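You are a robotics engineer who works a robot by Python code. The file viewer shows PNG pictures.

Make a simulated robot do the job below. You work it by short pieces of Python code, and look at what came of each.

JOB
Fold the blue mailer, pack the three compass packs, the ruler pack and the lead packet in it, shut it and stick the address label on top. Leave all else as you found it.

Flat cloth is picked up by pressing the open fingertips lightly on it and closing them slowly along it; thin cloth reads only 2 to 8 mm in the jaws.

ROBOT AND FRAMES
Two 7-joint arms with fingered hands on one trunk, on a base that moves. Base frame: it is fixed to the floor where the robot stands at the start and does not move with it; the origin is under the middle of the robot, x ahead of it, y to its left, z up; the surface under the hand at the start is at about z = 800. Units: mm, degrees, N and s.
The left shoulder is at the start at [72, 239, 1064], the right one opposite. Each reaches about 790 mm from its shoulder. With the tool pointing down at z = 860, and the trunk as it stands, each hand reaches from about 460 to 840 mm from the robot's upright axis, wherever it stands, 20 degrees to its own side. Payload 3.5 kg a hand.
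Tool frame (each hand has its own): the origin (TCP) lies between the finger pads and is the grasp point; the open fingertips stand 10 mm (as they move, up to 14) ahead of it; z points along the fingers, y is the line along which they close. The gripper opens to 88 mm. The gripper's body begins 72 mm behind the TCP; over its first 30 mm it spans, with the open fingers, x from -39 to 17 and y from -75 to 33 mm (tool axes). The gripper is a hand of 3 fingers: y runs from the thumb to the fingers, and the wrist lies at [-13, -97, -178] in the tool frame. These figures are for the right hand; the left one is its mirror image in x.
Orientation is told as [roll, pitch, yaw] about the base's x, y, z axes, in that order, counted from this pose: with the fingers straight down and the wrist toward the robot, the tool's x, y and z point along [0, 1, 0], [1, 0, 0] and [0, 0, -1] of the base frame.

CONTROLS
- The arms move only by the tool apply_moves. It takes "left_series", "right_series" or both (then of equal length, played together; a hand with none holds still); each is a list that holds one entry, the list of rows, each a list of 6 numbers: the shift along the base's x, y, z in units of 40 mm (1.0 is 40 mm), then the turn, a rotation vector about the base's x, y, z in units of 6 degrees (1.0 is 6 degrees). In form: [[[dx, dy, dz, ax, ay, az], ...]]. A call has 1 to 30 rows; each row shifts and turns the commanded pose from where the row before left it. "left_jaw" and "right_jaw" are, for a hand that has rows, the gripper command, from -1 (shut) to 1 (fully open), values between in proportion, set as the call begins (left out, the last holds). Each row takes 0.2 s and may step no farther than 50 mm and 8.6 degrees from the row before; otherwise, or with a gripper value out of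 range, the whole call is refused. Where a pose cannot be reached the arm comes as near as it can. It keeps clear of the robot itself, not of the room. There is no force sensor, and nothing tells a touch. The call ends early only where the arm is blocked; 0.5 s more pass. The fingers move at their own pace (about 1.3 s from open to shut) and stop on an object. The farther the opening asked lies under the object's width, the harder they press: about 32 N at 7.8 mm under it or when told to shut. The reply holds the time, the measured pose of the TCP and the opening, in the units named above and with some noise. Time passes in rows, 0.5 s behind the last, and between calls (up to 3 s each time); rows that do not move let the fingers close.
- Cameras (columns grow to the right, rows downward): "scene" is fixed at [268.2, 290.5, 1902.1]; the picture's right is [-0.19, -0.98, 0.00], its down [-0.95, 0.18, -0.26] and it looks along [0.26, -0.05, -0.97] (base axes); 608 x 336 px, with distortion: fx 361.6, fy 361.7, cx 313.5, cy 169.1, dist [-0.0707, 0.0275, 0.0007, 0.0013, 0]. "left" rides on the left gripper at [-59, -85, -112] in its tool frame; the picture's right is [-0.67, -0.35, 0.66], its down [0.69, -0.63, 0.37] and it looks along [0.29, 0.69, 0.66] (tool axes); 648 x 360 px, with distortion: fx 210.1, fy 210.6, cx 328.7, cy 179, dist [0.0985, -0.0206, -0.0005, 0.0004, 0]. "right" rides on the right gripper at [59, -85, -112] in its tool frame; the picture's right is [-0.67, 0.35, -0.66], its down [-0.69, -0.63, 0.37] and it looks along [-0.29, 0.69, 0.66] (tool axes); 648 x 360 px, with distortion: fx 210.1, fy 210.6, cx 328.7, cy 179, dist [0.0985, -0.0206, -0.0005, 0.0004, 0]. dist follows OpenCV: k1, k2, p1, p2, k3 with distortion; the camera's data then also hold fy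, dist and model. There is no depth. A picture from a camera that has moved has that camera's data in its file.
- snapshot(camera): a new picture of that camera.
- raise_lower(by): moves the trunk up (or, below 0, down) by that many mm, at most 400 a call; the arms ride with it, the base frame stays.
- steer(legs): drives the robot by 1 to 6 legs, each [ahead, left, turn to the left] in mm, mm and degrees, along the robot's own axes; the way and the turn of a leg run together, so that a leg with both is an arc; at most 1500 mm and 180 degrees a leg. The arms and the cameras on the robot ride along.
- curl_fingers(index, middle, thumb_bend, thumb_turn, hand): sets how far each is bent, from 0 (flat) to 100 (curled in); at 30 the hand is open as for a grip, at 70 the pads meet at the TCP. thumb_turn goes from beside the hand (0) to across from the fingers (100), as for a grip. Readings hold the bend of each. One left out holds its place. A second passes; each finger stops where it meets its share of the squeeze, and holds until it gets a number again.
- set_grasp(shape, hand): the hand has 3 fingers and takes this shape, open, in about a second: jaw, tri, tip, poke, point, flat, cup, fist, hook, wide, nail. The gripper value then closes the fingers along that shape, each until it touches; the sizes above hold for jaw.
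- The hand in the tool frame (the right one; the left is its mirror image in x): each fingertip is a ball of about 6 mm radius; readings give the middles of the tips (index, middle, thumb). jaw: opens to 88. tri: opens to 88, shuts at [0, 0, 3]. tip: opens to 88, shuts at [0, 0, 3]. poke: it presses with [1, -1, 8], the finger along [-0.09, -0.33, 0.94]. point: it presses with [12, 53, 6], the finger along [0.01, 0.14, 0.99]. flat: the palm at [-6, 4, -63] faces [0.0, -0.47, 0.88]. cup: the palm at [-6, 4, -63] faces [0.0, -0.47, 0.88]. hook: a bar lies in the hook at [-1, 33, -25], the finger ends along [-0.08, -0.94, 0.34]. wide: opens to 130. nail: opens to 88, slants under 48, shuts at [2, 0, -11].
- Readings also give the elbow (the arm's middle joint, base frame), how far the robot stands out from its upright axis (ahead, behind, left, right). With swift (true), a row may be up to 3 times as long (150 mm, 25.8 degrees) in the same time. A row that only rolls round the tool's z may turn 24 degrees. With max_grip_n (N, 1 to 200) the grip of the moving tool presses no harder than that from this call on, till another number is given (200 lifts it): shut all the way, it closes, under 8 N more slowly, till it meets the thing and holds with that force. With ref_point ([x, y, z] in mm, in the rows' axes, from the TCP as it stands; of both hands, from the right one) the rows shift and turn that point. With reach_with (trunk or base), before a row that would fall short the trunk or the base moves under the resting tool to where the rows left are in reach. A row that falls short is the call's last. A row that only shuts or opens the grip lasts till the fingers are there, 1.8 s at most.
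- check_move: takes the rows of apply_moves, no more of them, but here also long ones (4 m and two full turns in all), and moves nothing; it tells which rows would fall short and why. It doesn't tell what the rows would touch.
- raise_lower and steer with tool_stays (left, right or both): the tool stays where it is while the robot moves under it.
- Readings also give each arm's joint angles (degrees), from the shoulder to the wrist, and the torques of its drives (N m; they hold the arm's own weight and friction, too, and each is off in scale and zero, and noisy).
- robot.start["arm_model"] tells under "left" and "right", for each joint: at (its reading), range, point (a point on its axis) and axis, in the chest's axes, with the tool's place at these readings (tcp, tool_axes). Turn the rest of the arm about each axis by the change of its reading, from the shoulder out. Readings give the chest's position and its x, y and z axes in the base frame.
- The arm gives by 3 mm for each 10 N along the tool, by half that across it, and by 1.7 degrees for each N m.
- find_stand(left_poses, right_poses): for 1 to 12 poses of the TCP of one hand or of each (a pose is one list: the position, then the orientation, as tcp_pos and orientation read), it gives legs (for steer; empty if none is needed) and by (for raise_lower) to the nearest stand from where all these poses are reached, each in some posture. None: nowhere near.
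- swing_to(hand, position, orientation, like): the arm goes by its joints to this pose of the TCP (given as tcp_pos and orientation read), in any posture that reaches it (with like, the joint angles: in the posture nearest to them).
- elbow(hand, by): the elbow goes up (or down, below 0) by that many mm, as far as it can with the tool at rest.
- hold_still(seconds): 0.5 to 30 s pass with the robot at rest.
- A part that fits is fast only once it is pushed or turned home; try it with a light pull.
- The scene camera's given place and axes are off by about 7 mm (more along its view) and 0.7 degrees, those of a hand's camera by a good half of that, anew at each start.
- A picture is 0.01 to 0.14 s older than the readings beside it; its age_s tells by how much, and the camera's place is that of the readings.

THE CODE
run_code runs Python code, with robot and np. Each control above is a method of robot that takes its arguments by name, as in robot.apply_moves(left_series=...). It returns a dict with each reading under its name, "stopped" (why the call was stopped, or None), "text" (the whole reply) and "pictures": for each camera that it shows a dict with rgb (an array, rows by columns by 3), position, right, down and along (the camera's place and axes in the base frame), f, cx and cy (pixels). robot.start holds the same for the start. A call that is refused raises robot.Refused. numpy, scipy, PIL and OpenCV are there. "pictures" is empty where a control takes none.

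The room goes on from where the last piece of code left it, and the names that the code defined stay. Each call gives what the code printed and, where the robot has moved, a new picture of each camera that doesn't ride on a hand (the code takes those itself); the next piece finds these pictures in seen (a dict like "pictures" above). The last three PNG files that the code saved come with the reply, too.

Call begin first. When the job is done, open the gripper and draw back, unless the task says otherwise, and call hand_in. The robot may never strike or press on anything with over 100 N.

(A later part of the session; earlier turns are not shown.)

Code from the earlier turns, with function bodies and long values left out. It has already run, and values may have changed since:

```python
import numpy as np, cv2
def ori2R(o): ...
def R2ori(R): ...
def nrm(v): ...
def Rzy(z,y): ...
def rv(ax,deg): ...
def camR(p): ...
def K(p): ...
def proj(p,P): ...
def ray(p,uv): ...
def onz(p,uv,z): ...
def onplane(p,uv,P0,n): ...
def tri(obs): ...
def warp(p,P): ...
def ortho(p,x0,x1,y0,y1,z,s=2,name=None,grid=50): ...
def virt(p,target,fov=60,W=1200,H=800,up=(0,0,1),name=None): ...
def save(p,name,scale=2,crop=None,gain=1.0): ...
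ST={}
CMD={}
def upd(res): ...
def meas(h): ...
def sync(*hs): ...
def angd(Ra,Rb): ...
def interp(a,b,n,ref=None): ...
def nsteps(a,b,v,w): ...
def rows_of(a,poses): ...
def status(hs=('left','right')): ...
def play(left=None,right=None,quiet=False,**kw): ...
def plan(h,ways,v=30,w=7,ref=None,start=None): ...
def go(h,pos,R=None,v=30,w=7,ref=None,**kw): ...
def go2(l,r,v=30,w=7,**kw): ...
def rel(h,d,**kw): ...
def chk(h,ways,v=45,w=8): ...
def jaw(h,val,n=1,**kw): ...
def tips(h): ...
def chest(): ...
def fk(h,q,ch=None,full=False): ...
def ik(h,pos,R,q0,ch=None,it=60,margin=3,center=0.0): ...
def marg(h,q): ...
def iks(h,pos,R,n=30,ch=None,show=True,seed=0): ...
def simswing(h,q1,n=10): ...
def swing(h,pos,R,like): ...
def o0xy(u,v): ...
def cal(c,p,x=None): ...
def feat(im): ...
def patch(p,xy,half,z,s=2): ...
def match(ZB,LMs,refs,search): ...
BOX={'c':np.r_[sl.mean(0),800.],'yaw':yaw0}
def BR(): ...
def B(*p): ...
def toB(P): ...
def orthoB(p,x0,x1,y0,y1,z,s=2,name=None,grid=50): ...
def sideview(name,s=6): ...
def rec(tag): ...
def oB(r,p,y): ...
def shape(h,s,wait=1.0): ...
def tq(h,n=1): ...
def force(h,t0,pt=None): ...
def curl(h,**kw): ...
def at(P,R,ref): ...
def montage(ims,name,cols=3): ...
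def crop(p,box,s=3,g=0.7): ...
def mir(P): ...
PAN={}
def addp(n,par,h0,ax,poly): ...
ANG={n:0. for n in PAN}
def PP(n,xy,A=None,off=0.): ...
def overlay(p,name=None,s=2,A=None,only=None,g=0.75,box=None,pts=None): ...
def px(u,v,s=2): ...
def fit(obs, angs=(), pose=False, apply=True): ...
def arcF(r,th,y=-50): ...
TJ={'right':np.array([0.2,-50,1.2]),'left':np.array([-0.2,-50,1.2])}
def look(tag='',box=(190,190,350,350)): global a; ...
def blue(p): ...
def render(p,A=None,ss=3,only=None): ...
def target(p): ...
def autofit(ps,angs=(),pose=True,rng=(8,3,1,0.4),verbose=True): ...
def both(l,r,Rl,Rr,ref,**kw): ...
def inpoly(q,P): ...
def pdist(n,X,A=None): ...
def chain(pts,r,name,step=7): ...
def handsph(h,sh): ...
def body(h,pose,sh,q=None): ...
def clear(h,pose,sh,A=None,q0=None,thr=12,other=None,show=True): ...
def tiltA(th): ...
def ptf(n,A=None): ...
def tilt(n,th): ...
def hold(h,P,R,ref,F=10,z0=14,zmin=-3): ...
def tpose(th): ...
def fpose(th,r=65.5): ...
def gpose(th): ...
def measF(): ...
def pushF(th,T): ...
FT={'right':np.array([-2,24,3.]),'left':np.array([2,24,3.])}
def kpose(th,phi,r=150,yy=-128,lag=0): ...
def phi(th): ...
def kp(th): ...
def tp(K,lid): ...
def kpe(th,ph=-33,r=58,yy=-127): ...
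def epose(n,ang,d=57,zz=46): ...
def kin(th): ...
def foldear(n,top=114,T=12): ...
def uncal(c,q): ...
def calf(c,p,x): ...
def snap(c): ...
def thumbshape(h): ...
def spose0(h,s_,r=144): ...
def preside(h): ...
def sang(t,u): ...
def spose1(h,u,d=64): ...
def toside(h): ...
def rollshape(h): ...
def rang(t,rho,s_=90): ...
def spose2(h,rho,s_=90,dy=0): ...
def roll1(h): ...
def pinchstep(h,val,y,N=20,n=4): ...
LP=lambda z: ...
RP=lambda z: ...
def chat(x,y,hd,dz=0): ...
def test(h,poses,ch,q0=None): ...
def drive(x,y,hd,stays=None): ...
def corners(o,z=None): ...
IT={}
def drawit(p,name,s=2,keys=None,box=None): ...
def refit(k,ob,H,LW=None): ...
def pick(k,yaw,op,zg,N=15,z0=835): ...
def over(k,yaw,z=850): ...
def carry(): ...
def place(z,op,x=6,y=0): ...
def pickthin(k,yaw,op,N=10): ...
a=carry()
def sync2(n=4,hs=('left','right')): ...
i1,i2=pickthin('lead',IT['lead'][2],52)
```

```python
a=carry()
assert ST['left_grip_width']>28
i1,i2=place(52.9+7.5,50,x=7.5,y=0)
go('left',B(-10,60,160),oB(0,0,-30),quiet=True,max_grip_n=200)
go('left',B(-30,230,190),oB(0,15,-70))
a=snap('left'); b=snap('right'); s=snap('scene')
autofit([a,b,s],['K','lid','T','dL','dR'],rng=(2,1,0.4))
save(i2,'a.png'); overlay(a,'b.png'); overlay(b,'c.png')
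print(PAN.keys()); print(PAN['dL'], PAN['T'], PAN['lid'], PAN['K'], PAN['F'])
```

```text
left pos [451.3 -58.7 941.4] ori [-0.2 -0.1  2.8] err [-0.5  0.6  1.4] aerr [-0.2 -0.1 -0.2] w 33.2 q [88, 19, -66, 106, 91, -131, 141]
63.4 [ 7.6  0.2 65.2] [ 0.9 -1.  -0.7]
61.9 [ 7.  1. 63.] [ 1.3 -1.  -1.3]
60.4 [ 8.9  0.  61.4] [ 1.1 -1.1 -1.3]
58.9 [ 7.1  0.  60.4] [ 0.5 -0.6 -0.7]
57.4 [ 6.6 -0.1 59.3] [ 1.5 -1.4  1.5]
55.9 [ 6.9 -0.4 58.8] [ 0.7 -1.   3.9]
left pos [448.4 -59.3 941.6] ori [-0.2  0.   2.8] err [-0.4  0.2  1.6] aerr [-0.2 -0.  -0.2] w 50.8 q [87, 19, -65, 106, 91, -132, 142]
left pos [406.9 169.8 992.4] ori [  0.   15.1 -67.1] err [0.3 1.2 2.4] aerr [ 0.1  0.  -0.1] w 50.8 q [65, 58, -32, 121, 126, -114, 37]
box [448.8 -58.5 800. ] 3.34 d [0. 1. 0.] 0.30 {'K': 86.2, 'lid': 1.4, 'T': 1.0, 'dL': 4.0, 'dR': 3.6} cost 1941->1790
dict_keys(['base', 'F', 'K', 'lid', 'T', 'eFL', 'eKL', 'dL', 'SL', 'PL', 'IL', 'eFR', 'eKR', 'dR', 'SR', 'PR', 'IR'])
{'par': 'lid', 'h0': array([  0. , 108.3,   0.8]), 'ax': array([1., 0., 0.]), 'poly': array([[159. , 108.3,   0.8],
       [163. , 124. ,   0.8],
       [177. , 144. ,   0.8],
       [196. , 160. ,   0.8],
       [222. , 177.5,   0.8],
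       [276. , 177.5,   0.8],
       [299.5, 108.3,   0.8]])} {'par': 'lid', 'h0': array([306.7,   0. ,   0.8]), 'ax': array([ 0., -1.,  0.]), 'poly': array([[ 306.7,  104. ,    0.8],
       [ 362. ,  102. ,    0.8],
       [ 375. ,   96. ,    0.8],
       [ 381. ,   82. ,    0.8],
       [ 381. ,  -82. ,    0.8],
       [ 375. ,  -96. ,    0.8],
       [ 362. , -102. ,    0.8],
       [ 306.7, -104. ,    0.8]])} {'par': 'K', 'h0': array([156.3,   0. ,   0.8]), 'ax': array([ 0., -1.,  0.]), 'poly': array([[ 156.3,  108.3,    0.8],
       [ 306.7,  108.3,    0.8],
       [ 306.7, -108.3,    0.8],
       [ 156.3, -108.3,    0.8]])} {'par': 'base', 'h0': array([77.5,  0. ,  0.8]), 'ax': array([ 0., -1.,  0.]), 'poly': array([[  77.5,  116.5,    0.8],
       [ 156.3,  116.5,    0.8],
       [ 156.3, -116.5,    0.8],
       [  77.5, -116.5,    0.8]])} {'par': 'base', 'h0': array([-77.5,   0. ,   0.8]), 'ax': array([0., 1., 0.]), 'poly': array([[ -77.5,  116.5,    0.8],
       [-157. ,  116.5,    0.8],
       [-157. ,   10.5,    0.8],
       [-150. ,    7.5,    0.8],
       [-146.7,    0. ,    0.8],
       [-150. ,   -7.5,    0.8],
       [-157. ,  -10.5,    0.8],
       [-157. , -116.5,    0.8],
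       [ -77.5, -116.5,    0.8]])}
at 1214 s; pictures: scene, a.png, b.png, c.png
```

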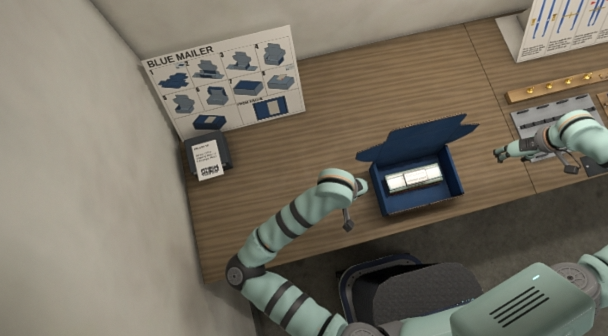

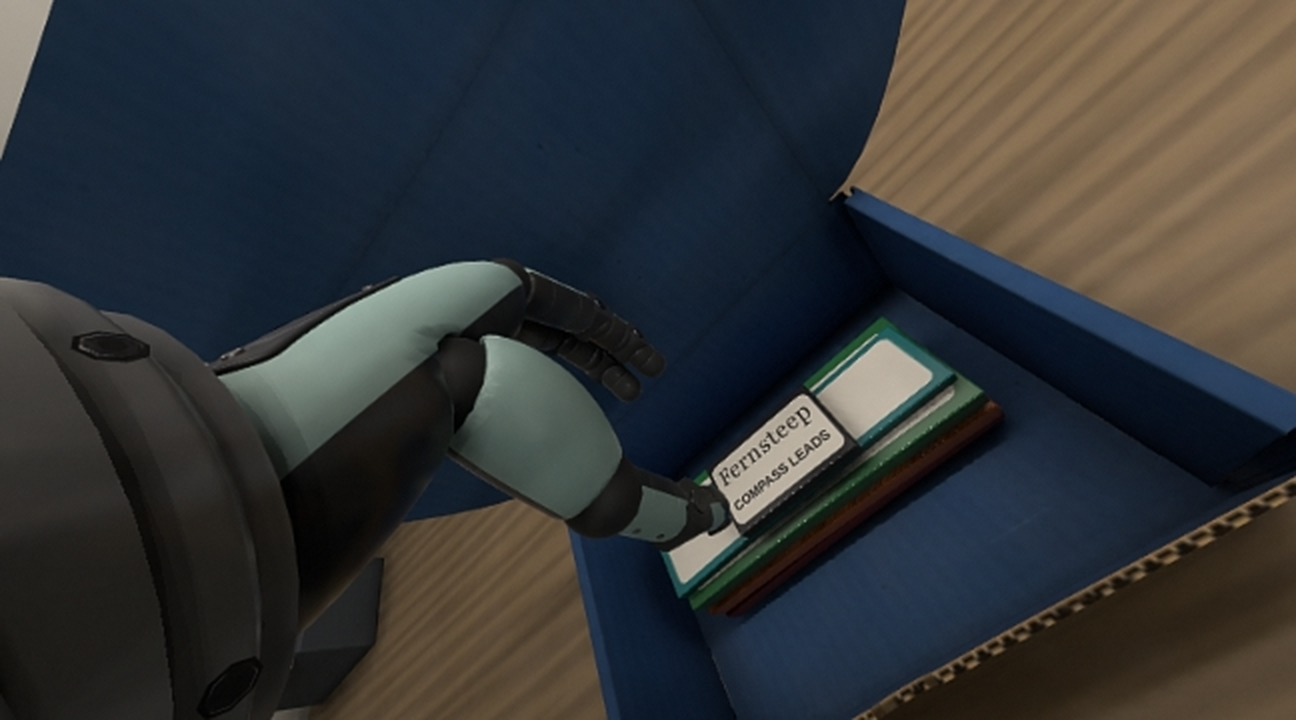

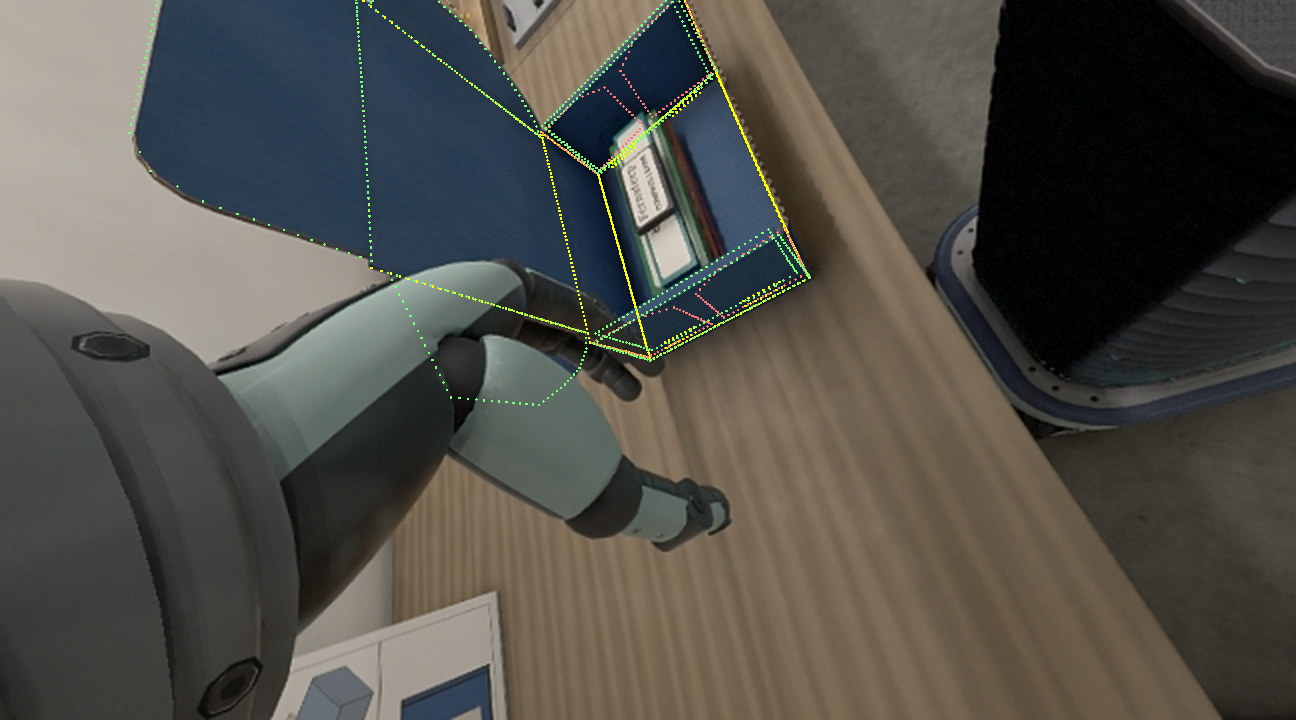

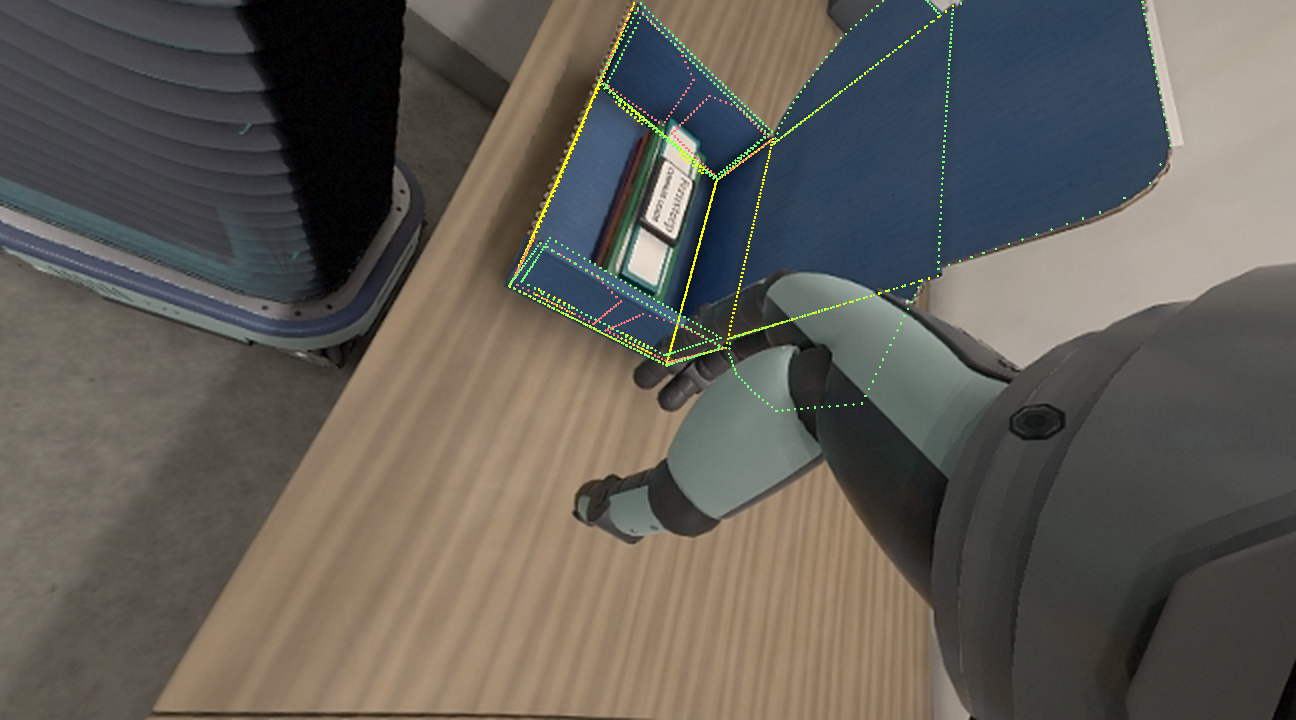

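```python
print(TJ,FT)
def pframe(n,xy,A):
    p=PP(n,xy,A,0); return p, nrm(PP(n,(xy[0]+1,xy[1]),A,0)-p), nrm(PP(n,(xy[0],xy[1]+1),A,0)-p), nrm(PP(n,xy,A,1)-p)
def dpose(h,th,al=62,be=25,s_=56,u=262,thc=75,g=21,off=-7,lid=None):
    t=h[0].upper(); sg=1 if t=='L' else -1; n='d'+t
    thh=th if th<thc-15 else np.interp(th,[thc-15,120],[thc-15,thc+5])
    A={n:thh}; A2={n:th}
    if lid is not None: A['lid']=A2['lid']=lid
    _,e2,ey,nn=pframe(n,(u,sg*150),A); e1=sg*ey
    b=np.radians(be); a_=np.radians(al)
    tt=-e1*np.cos(b)+e2*np.sin(b); z=-e1*np.sin(b)-e2*np.cos(b); y=tt*np.sin(a_)+nn*np.cos(a_)
    R=BR()@np.c_[np.cross(y,z),y,z]
    return at(B(PP(n,(u,sg*(108.3+s_)),A2,off)),R,np.array([0,-g,3.5]))
def clr(h,pose,sh,A,ch,q0,other=None,thr=12):
    q,e=ik(h,pose[0],pose[1],q0,ch=ch,center=5,it=60)
    X,r,nm=handsph(h,sh); X=pose[0]+X@pose[1].T
    P,R,pts,ax=fk(h,q,ch=ch,full=True); S=chain([pts[5],pts[3]],[42,50],'forearm')+chain([pts[3],pts[1]],[55,55],'upper')
    X=np.r_[X,[s_[0] for s_ in S]]; r=np.r_[r,[s_[1] for s_ in S]]; nm=np.array(nm+[s_[2] for s_ in S]); Xb=toB(X); out={}
    ds={n:pdist(n,Xb,A)-r-0.85 for n in PAN}; ds['table']=np.where(X[:,0]+r>317-0.07*(X[:,1]+107),Xb[:,2]-r,99)
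    if other is not None: ds['OTHER']=(np.linalg.norm(X[:,None]-other[0],axis=-1)-other[1]).min(1)-r
    for n,d in ds.items():
        for part in set(nm[d<thr]): out[str(part)+'-'+n]=round(float(d[nm==part].min()))
    print(h[0],'e%.0f m%.0f'%(e,marg(h,q)),np.round(q).astype(int).tolist(),'el',pts[3].round().astype(int).tolist(),'ymin %.0f'%((np.abs(Xb[:,1])-r).min()),out)
    return q,(X,r)
for dist,dz in ((450,50),(420,100)):
    c=B(-dist,0,0); ch=chat(c[0],c[1],BOX['yaw'],dz); print(dist,dz,c)
    q=[60,55,-55,100,90,-65,20]
    for th in (0,30,60,90,118):
        print(th,end=' '); q,_=clr('left',dpose('left',th,al=65,g=24),'j35',{**ANG,'dL':th},ch,q,thr=10)
```

```text
{'right': array([  0.2, -50. ,   1.2]), 'left': array([ -0.2, -50. ,   1.2])} {'right': array([-2., 24.,  3.]), 'left': array([ 2., 24.,  3.])}
450 50 [ -0.4 -84.7 800. ]
0 l e0 m9 [62, 42, -26, 68, 155, -116, -46] el [299, 308, 1065] ymin 113 {'middle-lid': 6, 'thumb-dL': -1, 'index-dL': 10, 'middle-dL': -3}
30 l e0 m42 [44, 46, -16, 99, 122, -83, -28] el [231, 350, 1019] ymin 107 {'middle-lid': 6, 'thumb-dL': -1, 'index-dL': 10, 'middle-dL': -3}
60 l e0 m22 [38, 49, -20, 122, 79, -69, 15] el [203, 366, 1010] ymin 92 {'middle-lid': 6, 'middle-T': 8, 'thumb-dL': -1, 'index-dL': 10, 'middle-dL': -3}
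90 l e0 m16 [40, 45, -25, 128, 63, -78, 37] el [217, 346, 1000] ymin 69 {'thumb-dL': -1}
118 l e0 m16 [45, 39, -31, 128, 53, -90, 53] el [243, 314, 993] ymin 45 {'middle-lid': 4, 'middle-T': 6, 'thumb-dL': -1}
420 100 [ 29.5 -83.  800. ]
0 l e0 m13 [54, 43, -28, 75, 151, -109, -52] el [300, 327, 1087] ymin 113 {'middle-lid': 6, 'thumb-dL': -1, 'index-dL': 10, 'middle-dL': -3}
30 l e0 m40 [36, 48, -18, 104, 119, -76, -34] el [226, 363, 1049] ymin 107 {'middle-lid': 6, 'thumb-dL': -1, 'index-dL': 10, 'middle-dL': -3}
60 l e0 m18 [28, 47, -20, 126, 71, -64, 11] el [192, 366, 1030] ymin 92 {'middle-lid': 6, 'middle-T': 8, 'thumb-dL': -1, 'index-dL': 10, 'middle-dL': -3}
90 l e0 m13 [29, 40, -25, 131, 54, -75, 31] el [199, 336, 1005] ymin 69 {'thumb-dL': -1}
118 l e0 m13 [32, 32, -30, 131, 43, -88, 45] el [217, 295, 986] ymin 45 {'middle-lid': 4, 'middle-T': 6, 'thumb-dL': -1}
at 1214 s; pictures: none, as the robot has not moved
```

```python
c=B(-455,0,0); drive(c[0],c[1],BOX['yaw'],'both')
r=robot.raise_lower(by=60,tool_stays='both'); upd(r); sync(); print(r['stopped']); sync2()
def back(p,d): return (p[0]-p[1][:,2]*d,p[1])
AP={h:dpose(h,ANG['d'+h[0].upper()],al=50,g=28,off=-15.3,s_=55) for h in ('left','right')}
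for h in AP:
    for d in (70,30,0): clr(h,back(AP[h],d),'j35',ANG,None,ST[h+'_joint angles'])
go2((B(20,250,240),oB(0,15,-85)),(B(20,-250,240),oB(0,15,85)),left_jaw=0,right_jaw=0)
a=snap('left'); b=snap('right'); s=snap('scene')
autofit([a,b,s],['K','lid','T','dL','dR'],rng=(2,1,0.4))
overlay(a,'a.png'); overlay(b,'b.png')
```

```text
None [-5.0, -84.2, 3.3] [477.0, 260.0, 555.0, 563.0]
left pos [408.2 170.3 991.1] ori [ -0.3  14.8 -66.9] err [0. 0. 0.] aerr [0. 0. 0.] w 50.8 q [54, 67, -22, 118, 132, -114, 25]
right pos [ 430.  -290.   990.1] ori [ 0.1 15.5 73.8] err [0. 0. 0.] aerr [0. 0. 0.] w 42.9 q [68, 81, -43, 120, 130, -93, 13]
None
left shift [ 1.  -1.4 -0.5]
right shift [-0.4 -0.2  0.4]
l e14 m3 [65, 31, -6, 54, 161, -153, -30] el [304, 263, 1096] ymin 143 {}
l e0 m3 [66, 36, -24, 53, 161, -135, -48] el [301, 276, 1103] ymin 126 {'thumb-dL': 10}
l e0 m8 [64, 32, -23, 52, 156, -133, -51] el [300, 265, 1087] ymin 113 {'middle-lid': 10, 'thumb-dL': 5, 'middle-dL': 3}
r e15 m3 [67, 38, -21, 55, 161, -136, -44] el [342, -421, 1111] ymin 143 {}
r e0 m3 [66, 36, -25, 53, 161, -135, -48] el [343, -411, 1102] ymin 126 {'thumb-dR': 10}
r e0 m7 [65, 34, -27, 52, 157, -130, -54] el [341, -405, 1092] ymin 113 {'middle-lid': 10, 'thumb-dR': 5, 'middle-dR': 3}
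left pos [ 453.9  190.7 1039.9] ori [  0.   15.  -81.7] err [-0.3 -1.5 -0.1] aerr [ 0.  0. -0.] w 43.2 q [57, 58, -26, 98, 134, -122, 2]
right pos [ 484.4 -305.8 1039.2] ori [ 0.1 15.  88.3] err [ 1.1  1.1 -0.8] aerr [ 0.   0.1 -0.1] w 42.9 q [68, 69, -46, 98, 135, -102, -10]
box [448.4 -58.1 800. ] 3.34 d [-0.4  0.4  0. ] 0.00 {'K': 86.2, 'lid': 1.4, 'T': 1.6, 'dL': 3.6, 'dR': 1.8} cost 892->843
at 1222 s; pictures: scene, a.png, b.png
```

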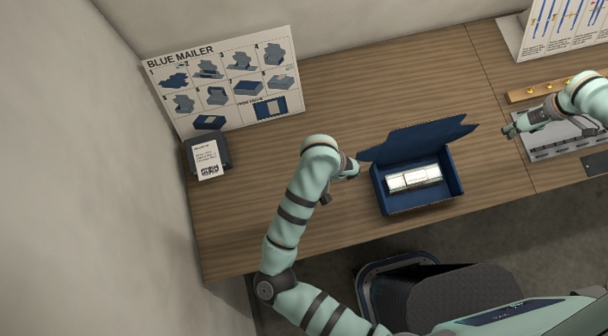

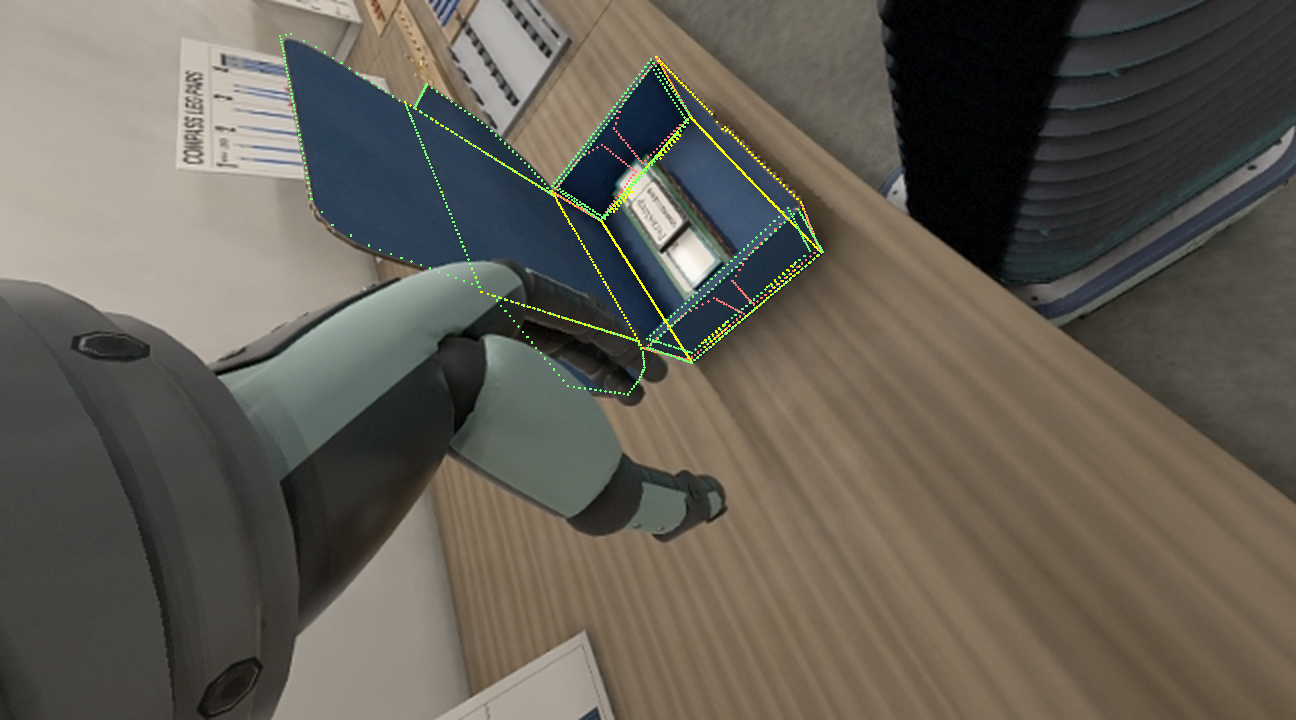

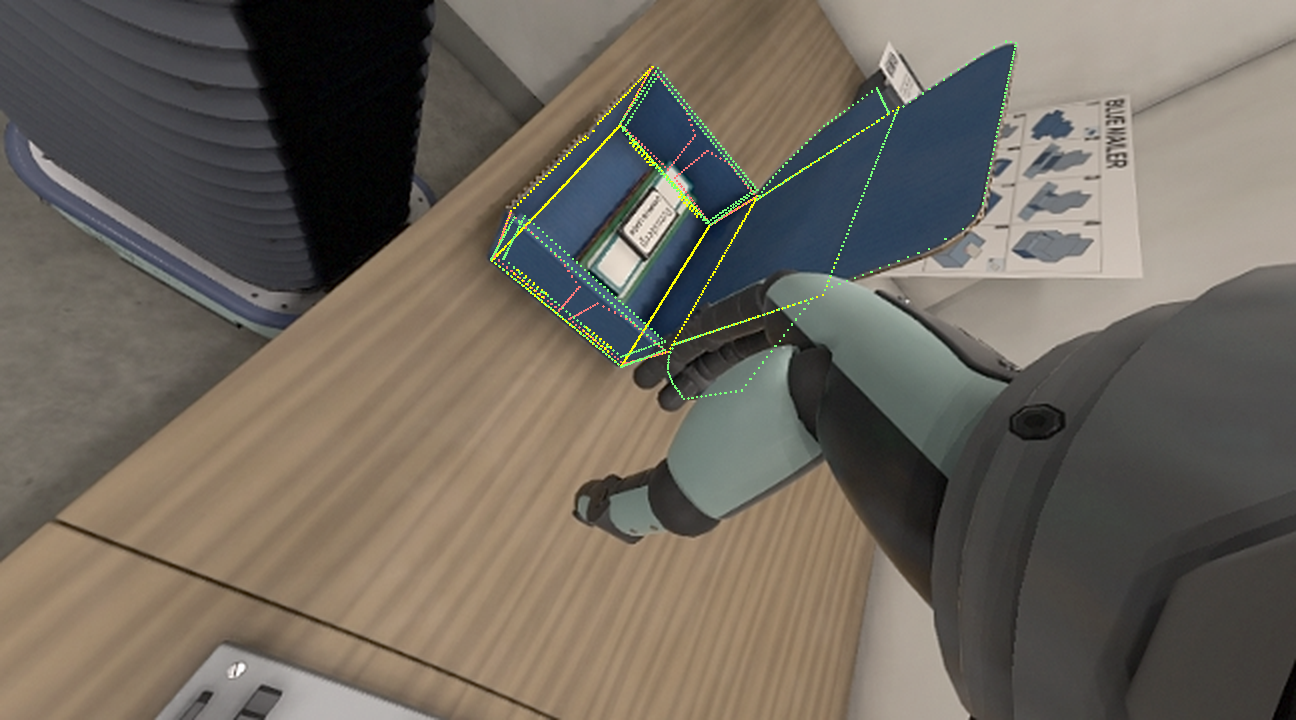

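```python
def dway(h):
    th=ANG['d'+h[0].upper()]
    return [dpose(h,th,al=88,g=28,off=35,s_=110),dpose(h,th,al=80,g=28,off=8,s_=95),dpose(h,th,al=57,g=28,off=-12.5,s_=88),dpose(h,th,al=57,g=28,off=-12.5,s_=56)]
for h in ('left','right'):
    q=ST[h+'_joint angles']
    for p in dway(h): q,_=clr(h,p,'j35',ANG,None,q)
    for th in (3,30,60,90,118):
        print(th,end=' '); q,_=clr(h,dpose(h,th,al=60,g=20.5),'j35',{**ANG,'dL':th,'dR':th},None,q,thr=10)
```

```text
l e0 m26 [42, 40, -7, 83, 138, -108, -25] el [217, 331, 1023] ymin 160 {}
l e0 m23 [49, 37, -10, 72, 141, -115, -32] el [249, 308, 1038] ymin 146 {'middle-dL': 0}
l e0 m8 [61, 36, -20, 55, 156, -132, -47] el [286, 287, 1080] ymin 143 {'thumb-dL': 11, 'middle-dL': 0}
l e0 m12 [61, 33, -19, 56, 152, -129, -47] el [292, 271, 1075] ymin 111 {'middle-lid': 7, 'thumb-dL': 2, 'middle-dL': 0}
3 l e0 m13 [60, 33, -18, 57, 151, -128, -46] el [289, 275, 1071] ymin 116 {'thumb-dL': 1, 'middle-dL': 0}
30 l e0 m42 [43, 36, -11, 90, 122, -97, -32] el [225, 312, 1012] ymin 109 {'thumb-dL': 1, 'middle-dL': 0}
60 l e0 m30 [33, 37, -13, 114, 84, -78, 1] el [184, 323, 985] ymin 93 {'thumb-dL': 1, 'middle-dL': 0}
90 l e0 m23 [34, 35, -19, 121, 67, -81, 20] el [189, 310, 979] ymin 68 {'thumb-dL': 2}
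118 l e0 m22 [38, 31, -26, 122, 54, -87, 36] el [207, 285, 976] ymin 44 {'middle-lid': 9, 'thumb-dL': 2}
r e0 m20 [45, 48, -19, 82, 144, -98, -34] el [270, -499, 1053] ymin 161 {}
r e0 m20 [51, 39, -15, 70, 144, -112, -35] el [299, -455, 1049] ymin 146 {'middle-dR': 0}
r e0 m6 [62, 36, -22, 53, 158, -134, -48] el [334, -419, 1085] ymin 144 {'thumb-dR': 11, 'middle-dR': 0}
r e0 m11 [63, 32, -21, 54, 153, -130, -48] el [337, -402, 1079] ymin 112 {'middle-lid': 7, 'thumb-dR': 2, 'middle-dR': 0}
3 r e0 m14 [60, 33, -18, 58, 150, -127, -46] el [330, -411, 1069] ymin 116 {'thumb-dR': 1, 'middle-dR': 0}
30 r e0 m42 [43, 36, -11, 90, 122, -96, -32] el [271, -455, 1011] ymin 109 {'thumb-dR': 1, 'middle-dR': 0}
60 r e0 m29 [34, 37, -14, 115, 83, -78, 2] el [233, -470, 984] ymin 93 {'thumb-dR': 1, 'middle-dR': 0}
90 r e0 m23 [35, 35, -20, 121, 66, -81, 21] el [237, -457, 979] ymin 68 {'thumb-dR': 2}
118 r e0 m22 [38, 30, -26, 122, 54, -88, 37] el [252, -429, 976] ymin 44 {'middle-lid': 9, 'thumb-dR': 2}
at 1222 s; pictures: none, as the robot has not moved
```

```python
def dway(h):
    th=ANG['d'+h[0].upper()]
    return [dpose(h,th,al=88,g=32,off=35,s_=115),dpose(h,th,al=80,g=32,off=12,s_=98),dpose(h,th,al=60,g=32,off=-11,s_=86),dpose(h,th,al=59,g=32,off=-11,s_=58)]
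WL,WR=dway('left'),dway('right')
go2(WL[0],WR[0],left_jaw=0.18,right_jaw=0.18,v=20,quiet=True)
go2(WL[1],WR[1],v=10,w=4,quiet=True)
go2(WL[2],WR[2],v=8,w=4)
a0=snap('left'); b0=snap('right')
go2(WL[3],WR[3],v=6,w=4)
a=snap('left'); b=snap('right')
overlay(a,'a.png'); overlay(b,'b.png')
```

```text
left pos [ 517.8  115.8 1000.6] ori [  11.2  -22.5 -115. ] err [ 0.6 -0.6  0.3] aerr [-0.  -0.3 -0.2] w 50.3 q [58, 34, -14, 60, 152, -132, -42]
right pos [ 539.2 -222.8 1001.1] ori [-11.  -22.6 123.1] err [0.2 0.8 0.9] aerr [-0.  -0.1 -0.1] w 51.9 q [63, 42, -33, 57, 160, -120, -55]
left pos [ 520.9   87.9 1001.8] ori [  11.5  -22.5 -115.6] err [ 0.8 -0.9  1.6] aerr [-0.2 -0.2  0.3] w 50.3 q [59, 31, -14, 61, 148, -130, -42]
right pos [ 537.9 -195.7 1000.9] ori [-11.2 -22.7 124.2] err [0.1 0.2 0.8] aerr [ 0.1  0.2 -0. ] w 51.9 q [63, 37, -29, 58, 156, -121, -52]
at 1228 s; pictures: scene, a.png, b.png
```

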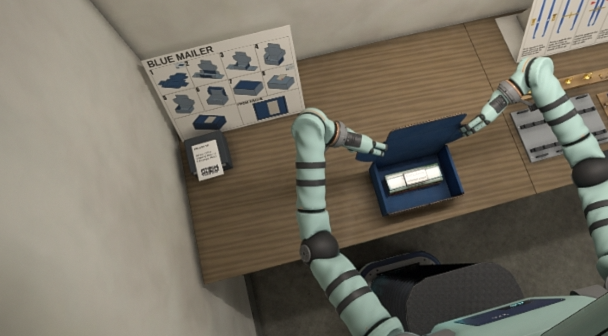

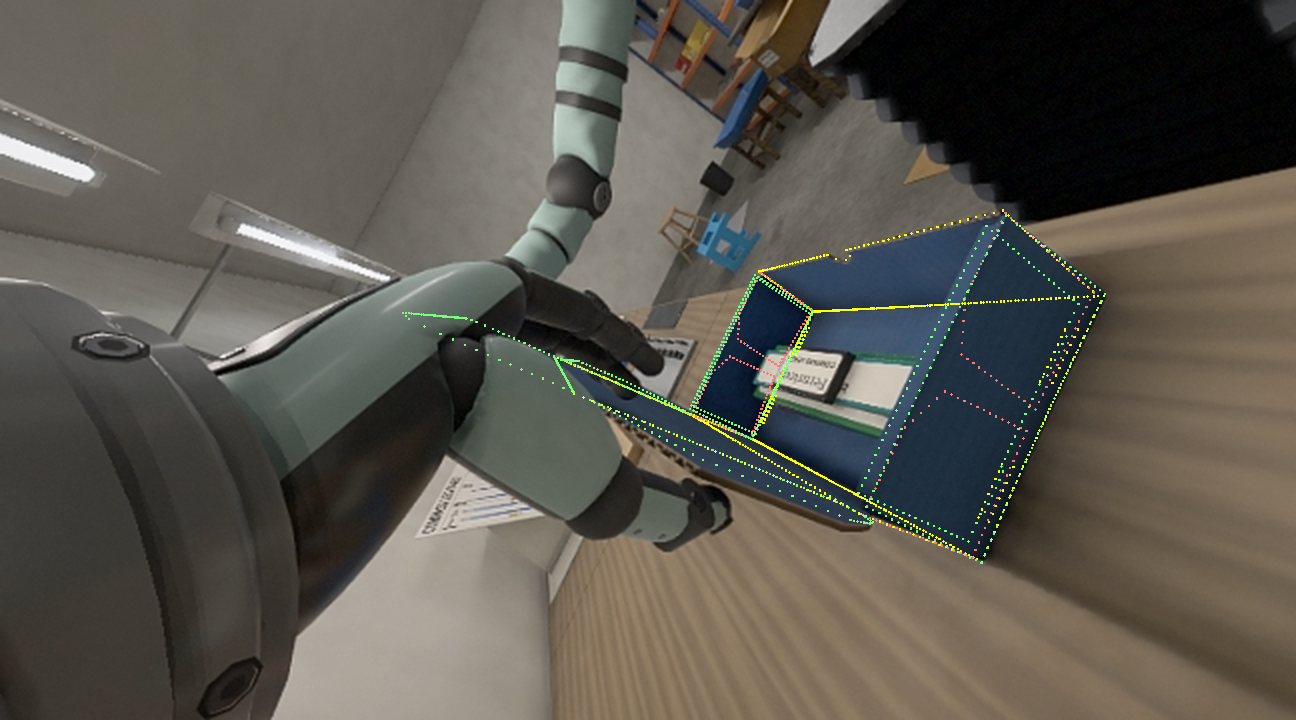

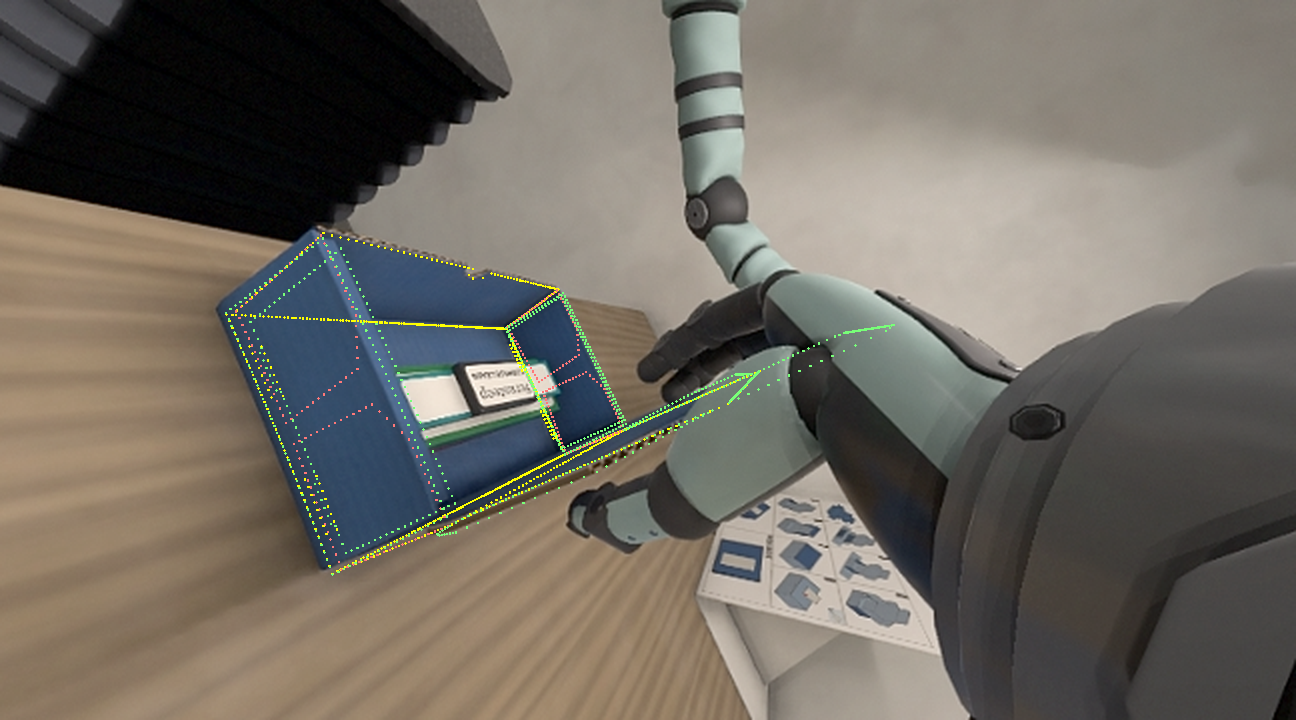

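```python
DP=lambda h,th:dpose(h,th,al=60,g=20.5)
go2(DP('left',3),DP('right',3),v=2,w=2,left_jaw=-0.33,right_jaw=-0.33,quiet=True)
play(left=[CMD['left']]*3,right=[CMD['right']]*3); print(ST['left_fingertips'],ST['right_fingertips'])
ths=np.arange(5,61,2.5)
play(left=[DP('left',t) for t in ths],right=[DP('right',t) for t in ths]); print(ST['left_fingertips'],ST['right_fingertips'])
A={**ANG,'dL':60,'dR':60}
a=snap('left'); b=snap('right'); s=snap('scene')
overlay(a,'a.png',A=A); overlay(b,'b.png',A=A); overlay(s,'c.png',s=4,A=A,box=(320,80,520,240))
```

```text
left pos [522.6  95.  997.3] ori [  11.1  -22.7 -115.5] err [ 0.9 -0.9  1.3] aerr [-0.2 -0.2 -0.1] w 21.5 q [59, 31, -14, 59, 149, -131, -43]
right pos [ 539.1 -202.6  997.1] ori [-11.1 -22.8 122.2] err [-0.1 -0.1  1.1] aerr [ 0.3 -0.1  0.1] w 23.4 q [61, 38, -28, 59, 154, -119, -52]
[[-4.8, 13.0, 2.9], [8.9, 17.5, 3.5], [1.1, -17.8, 2.6]] [[5.6, 16.3, 3.1], [-9.0, 19.0, 4.4], [-0.5, -18.8, 2.9]]
left pos [491.   69.2 998.5] ori [ 10.9 -20.6 -58.6] err [-0.1 -1.6  1.2] aerr [-0.2 -0.2 -0.2] w 23.7 q [32, 27, -6, 115, 84, -90, 0]
right pos [ 506.2 -181.4  998.4] ori [-11.1 -20.9  65. ] err [ 0.4 -0.2  1.1] aerr [ 0.4 -0.4 -0.1] w 29.6 q [36, 47, -22, 115, 83, -66, 3]
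[[-6.2, 13.0, 2.6], [8.5, 17.4, 4.0], [4.5, -21.5, 2.0]] [[4.8, 19.8, 3.3], [-9.1, 20.5, 3.5], [-2.4, -21.8, 2.8]]
at 1235 s; pictures: scene, a.png, b.png, c.png
```

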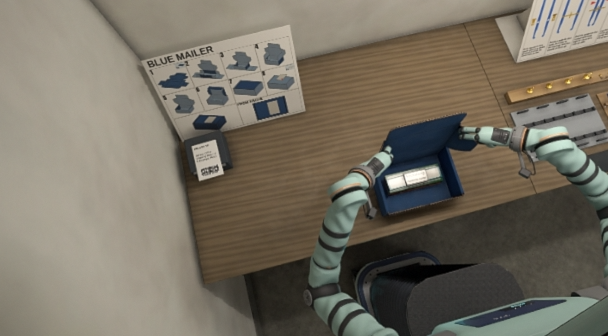

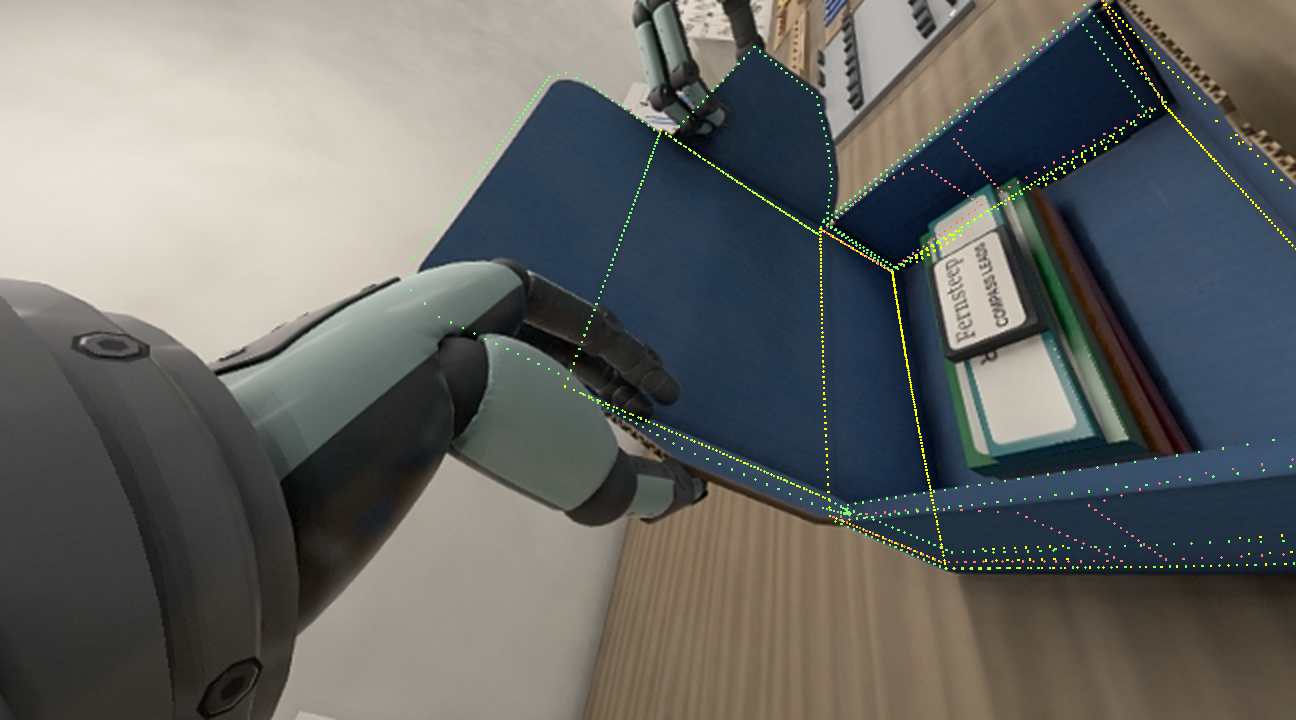

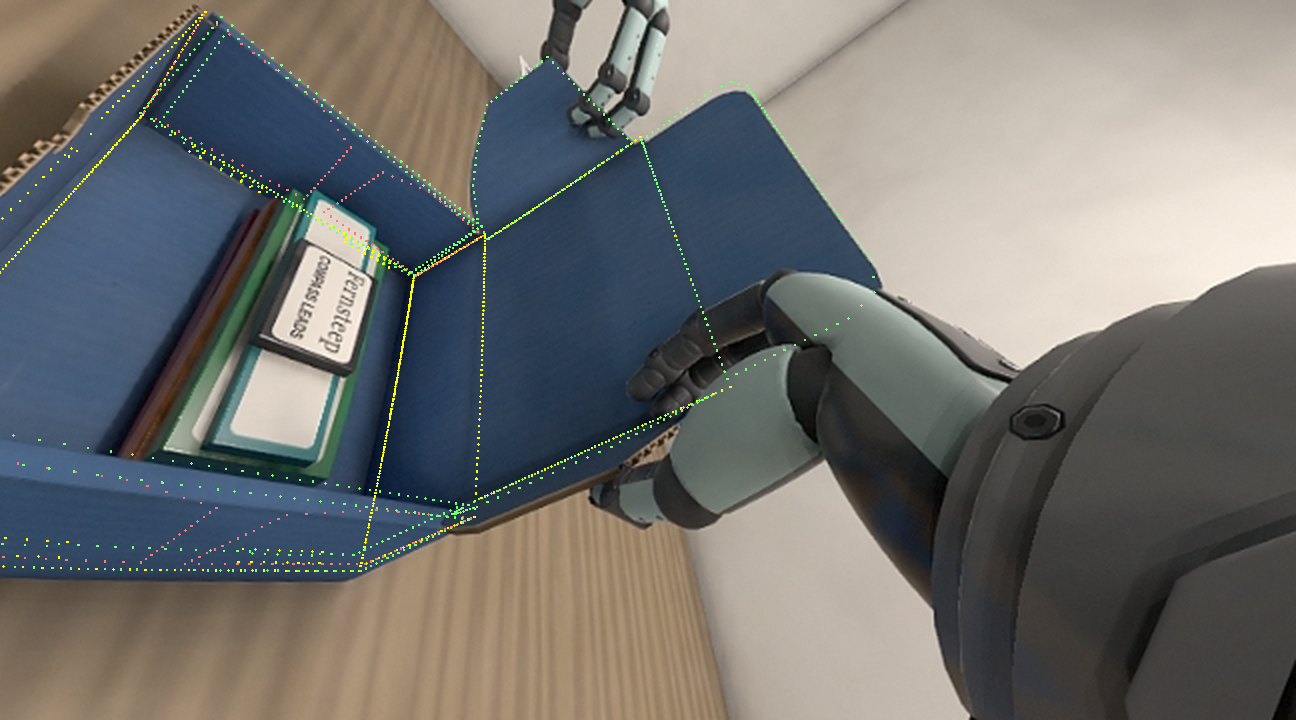

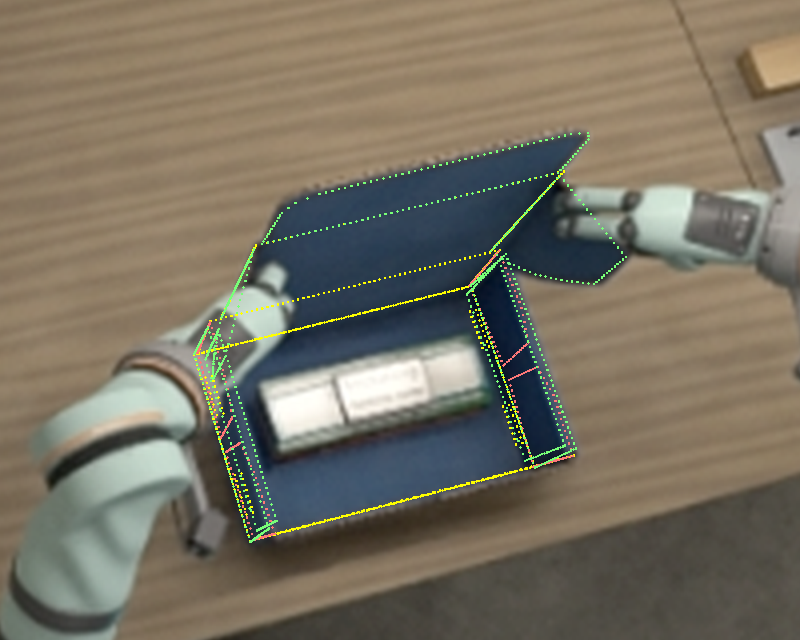

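```python
ths=np.arange(62,118.1,2.)
play(left=[DP('left',t) for t in ths],right=[DP('right',t) for t in ths]); print(ST['left_fingertips'],ST['right_fingertips'])
A={**ANG,'dL':118,'dR':118}
a=snap('left'); b=snap('right'); s=snap('scene')
overlay(a,'a.png',A=A); overlay(b,'b.png',A=A); overlay(s,'c.png',s=4,A=A,box=(320,80,520,240))
```

```text
left pos [491.2  20.1 998.3] ori [ 11.3 -19.8 -38.9] err [-0.1  0.2  0.9] aerr [-0.1 -0.   0.3] w 30.3 q [32, 15, -15, 122, 53, -97, 25]
right pos [ 500.5 -130.7  998.3] ori [-11.5 -19.8  45.8] err [ 0.4 -0.1  0.9] aerr [-0.  -0.1 -0.1] w 30.5 q [40, 34, -29, 122, 54, -85, 40]
[[-5.0, 20.0, 2.8], [9.2, 20.0, 3.7], [0.2, -20.9, 1.6]] [[4.8, 19.8, 3.3], [-9.4, 19.6, 3.5], [0.4, -21.1, 1.6]]
at 1241 s; pictures: scene, a.png, b.png, c.png
```

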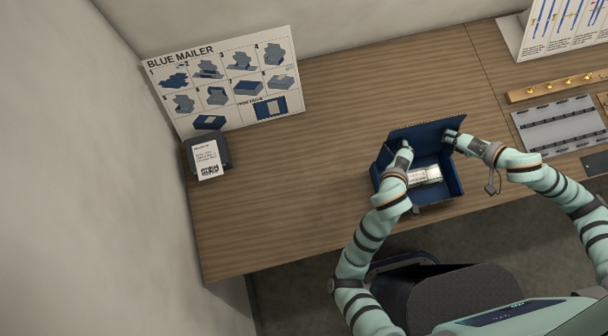

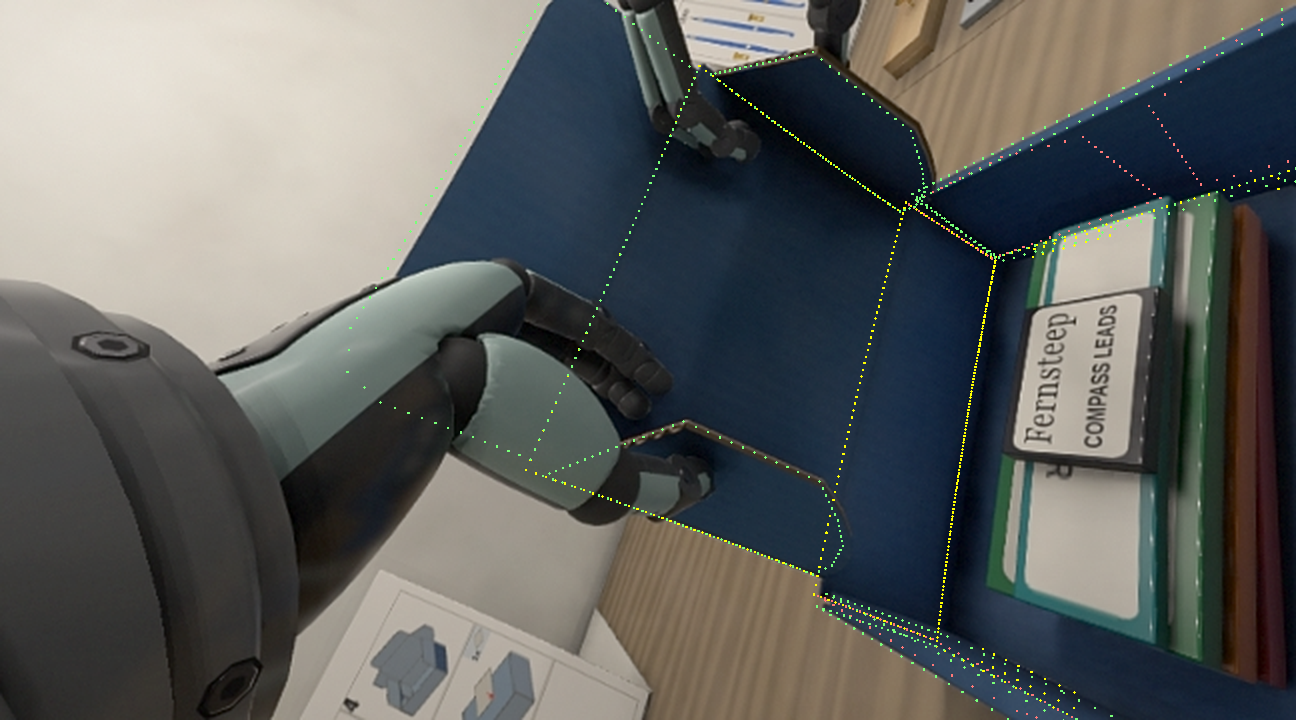

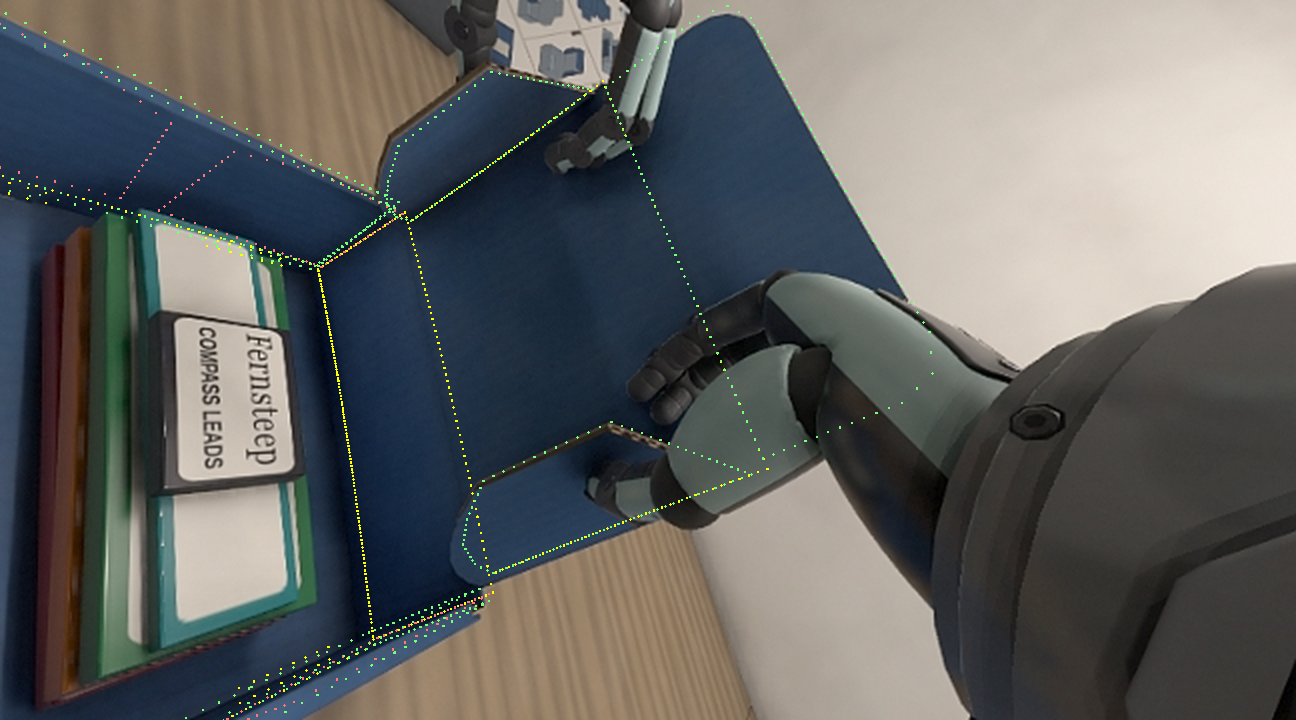

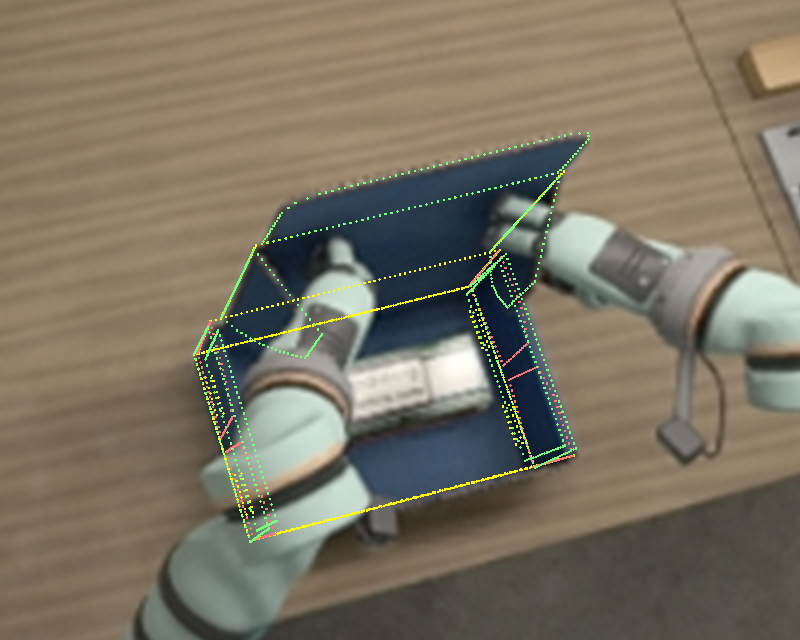

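```python
ths=[119.5,121]
play(left=[DP('left',t) for t in ths],right=[DP('right',t) for t in ths],quiet=True)
upd(robot.hold_still(seconds=13))
ths=np.arange(118,85,-3.)
play(left=[DP('left',t) for t in ths],right=[DP('right',t) for t in ths],quiet=True)
go2(back(CMD['left'],55),back(CMD['right'],55),v=10,quiet=True)
go2((B(-40,200,230),oB(0,15,-60)),(B(-40,-200,230),oB(0,15,60)))
ANG['dL']=ANG['dR']=94
a=snap('left'); b=snap('right'); s=snap('scene')
autofit([a,b,s],['K','lid','T','dL','dR'],rng=(2,1,0.4))
overlay(a,'a.png'); overlay(b,'b.png'); overlay(s,'c.png',s=4,box=(320,80,520,240))
```

```text
left pos [ 397.2  141.1 1031.4] ori [  0.2  14.9 -56.4] err [0.4 1.9 1.4] aerr [ 0.  -0.2  0.2] w 29.1 q [49, 55, -21, 120, 123, -123, 42]
right pos [ 421.1 -260.7 1029.9] ori [-0.4 14.8 63.1] err [ 1.  -0.6 -0.1] aerr [ 0.  -0.4 -0.1] w 30.8 q [56, 66, -34, 120, 119, -103, 34]
box [448.4 -59.1 800. ] 3.34 d [ 0. -1.  0.] 0.00 {'K': 86.6, 'lid': -1.0, 'T': 3.6, 'dL': 88.8, 'dR': 94.0} cost 2615->2418
at 1261 s; pictures: scene, a.png, b.png, c.png
```

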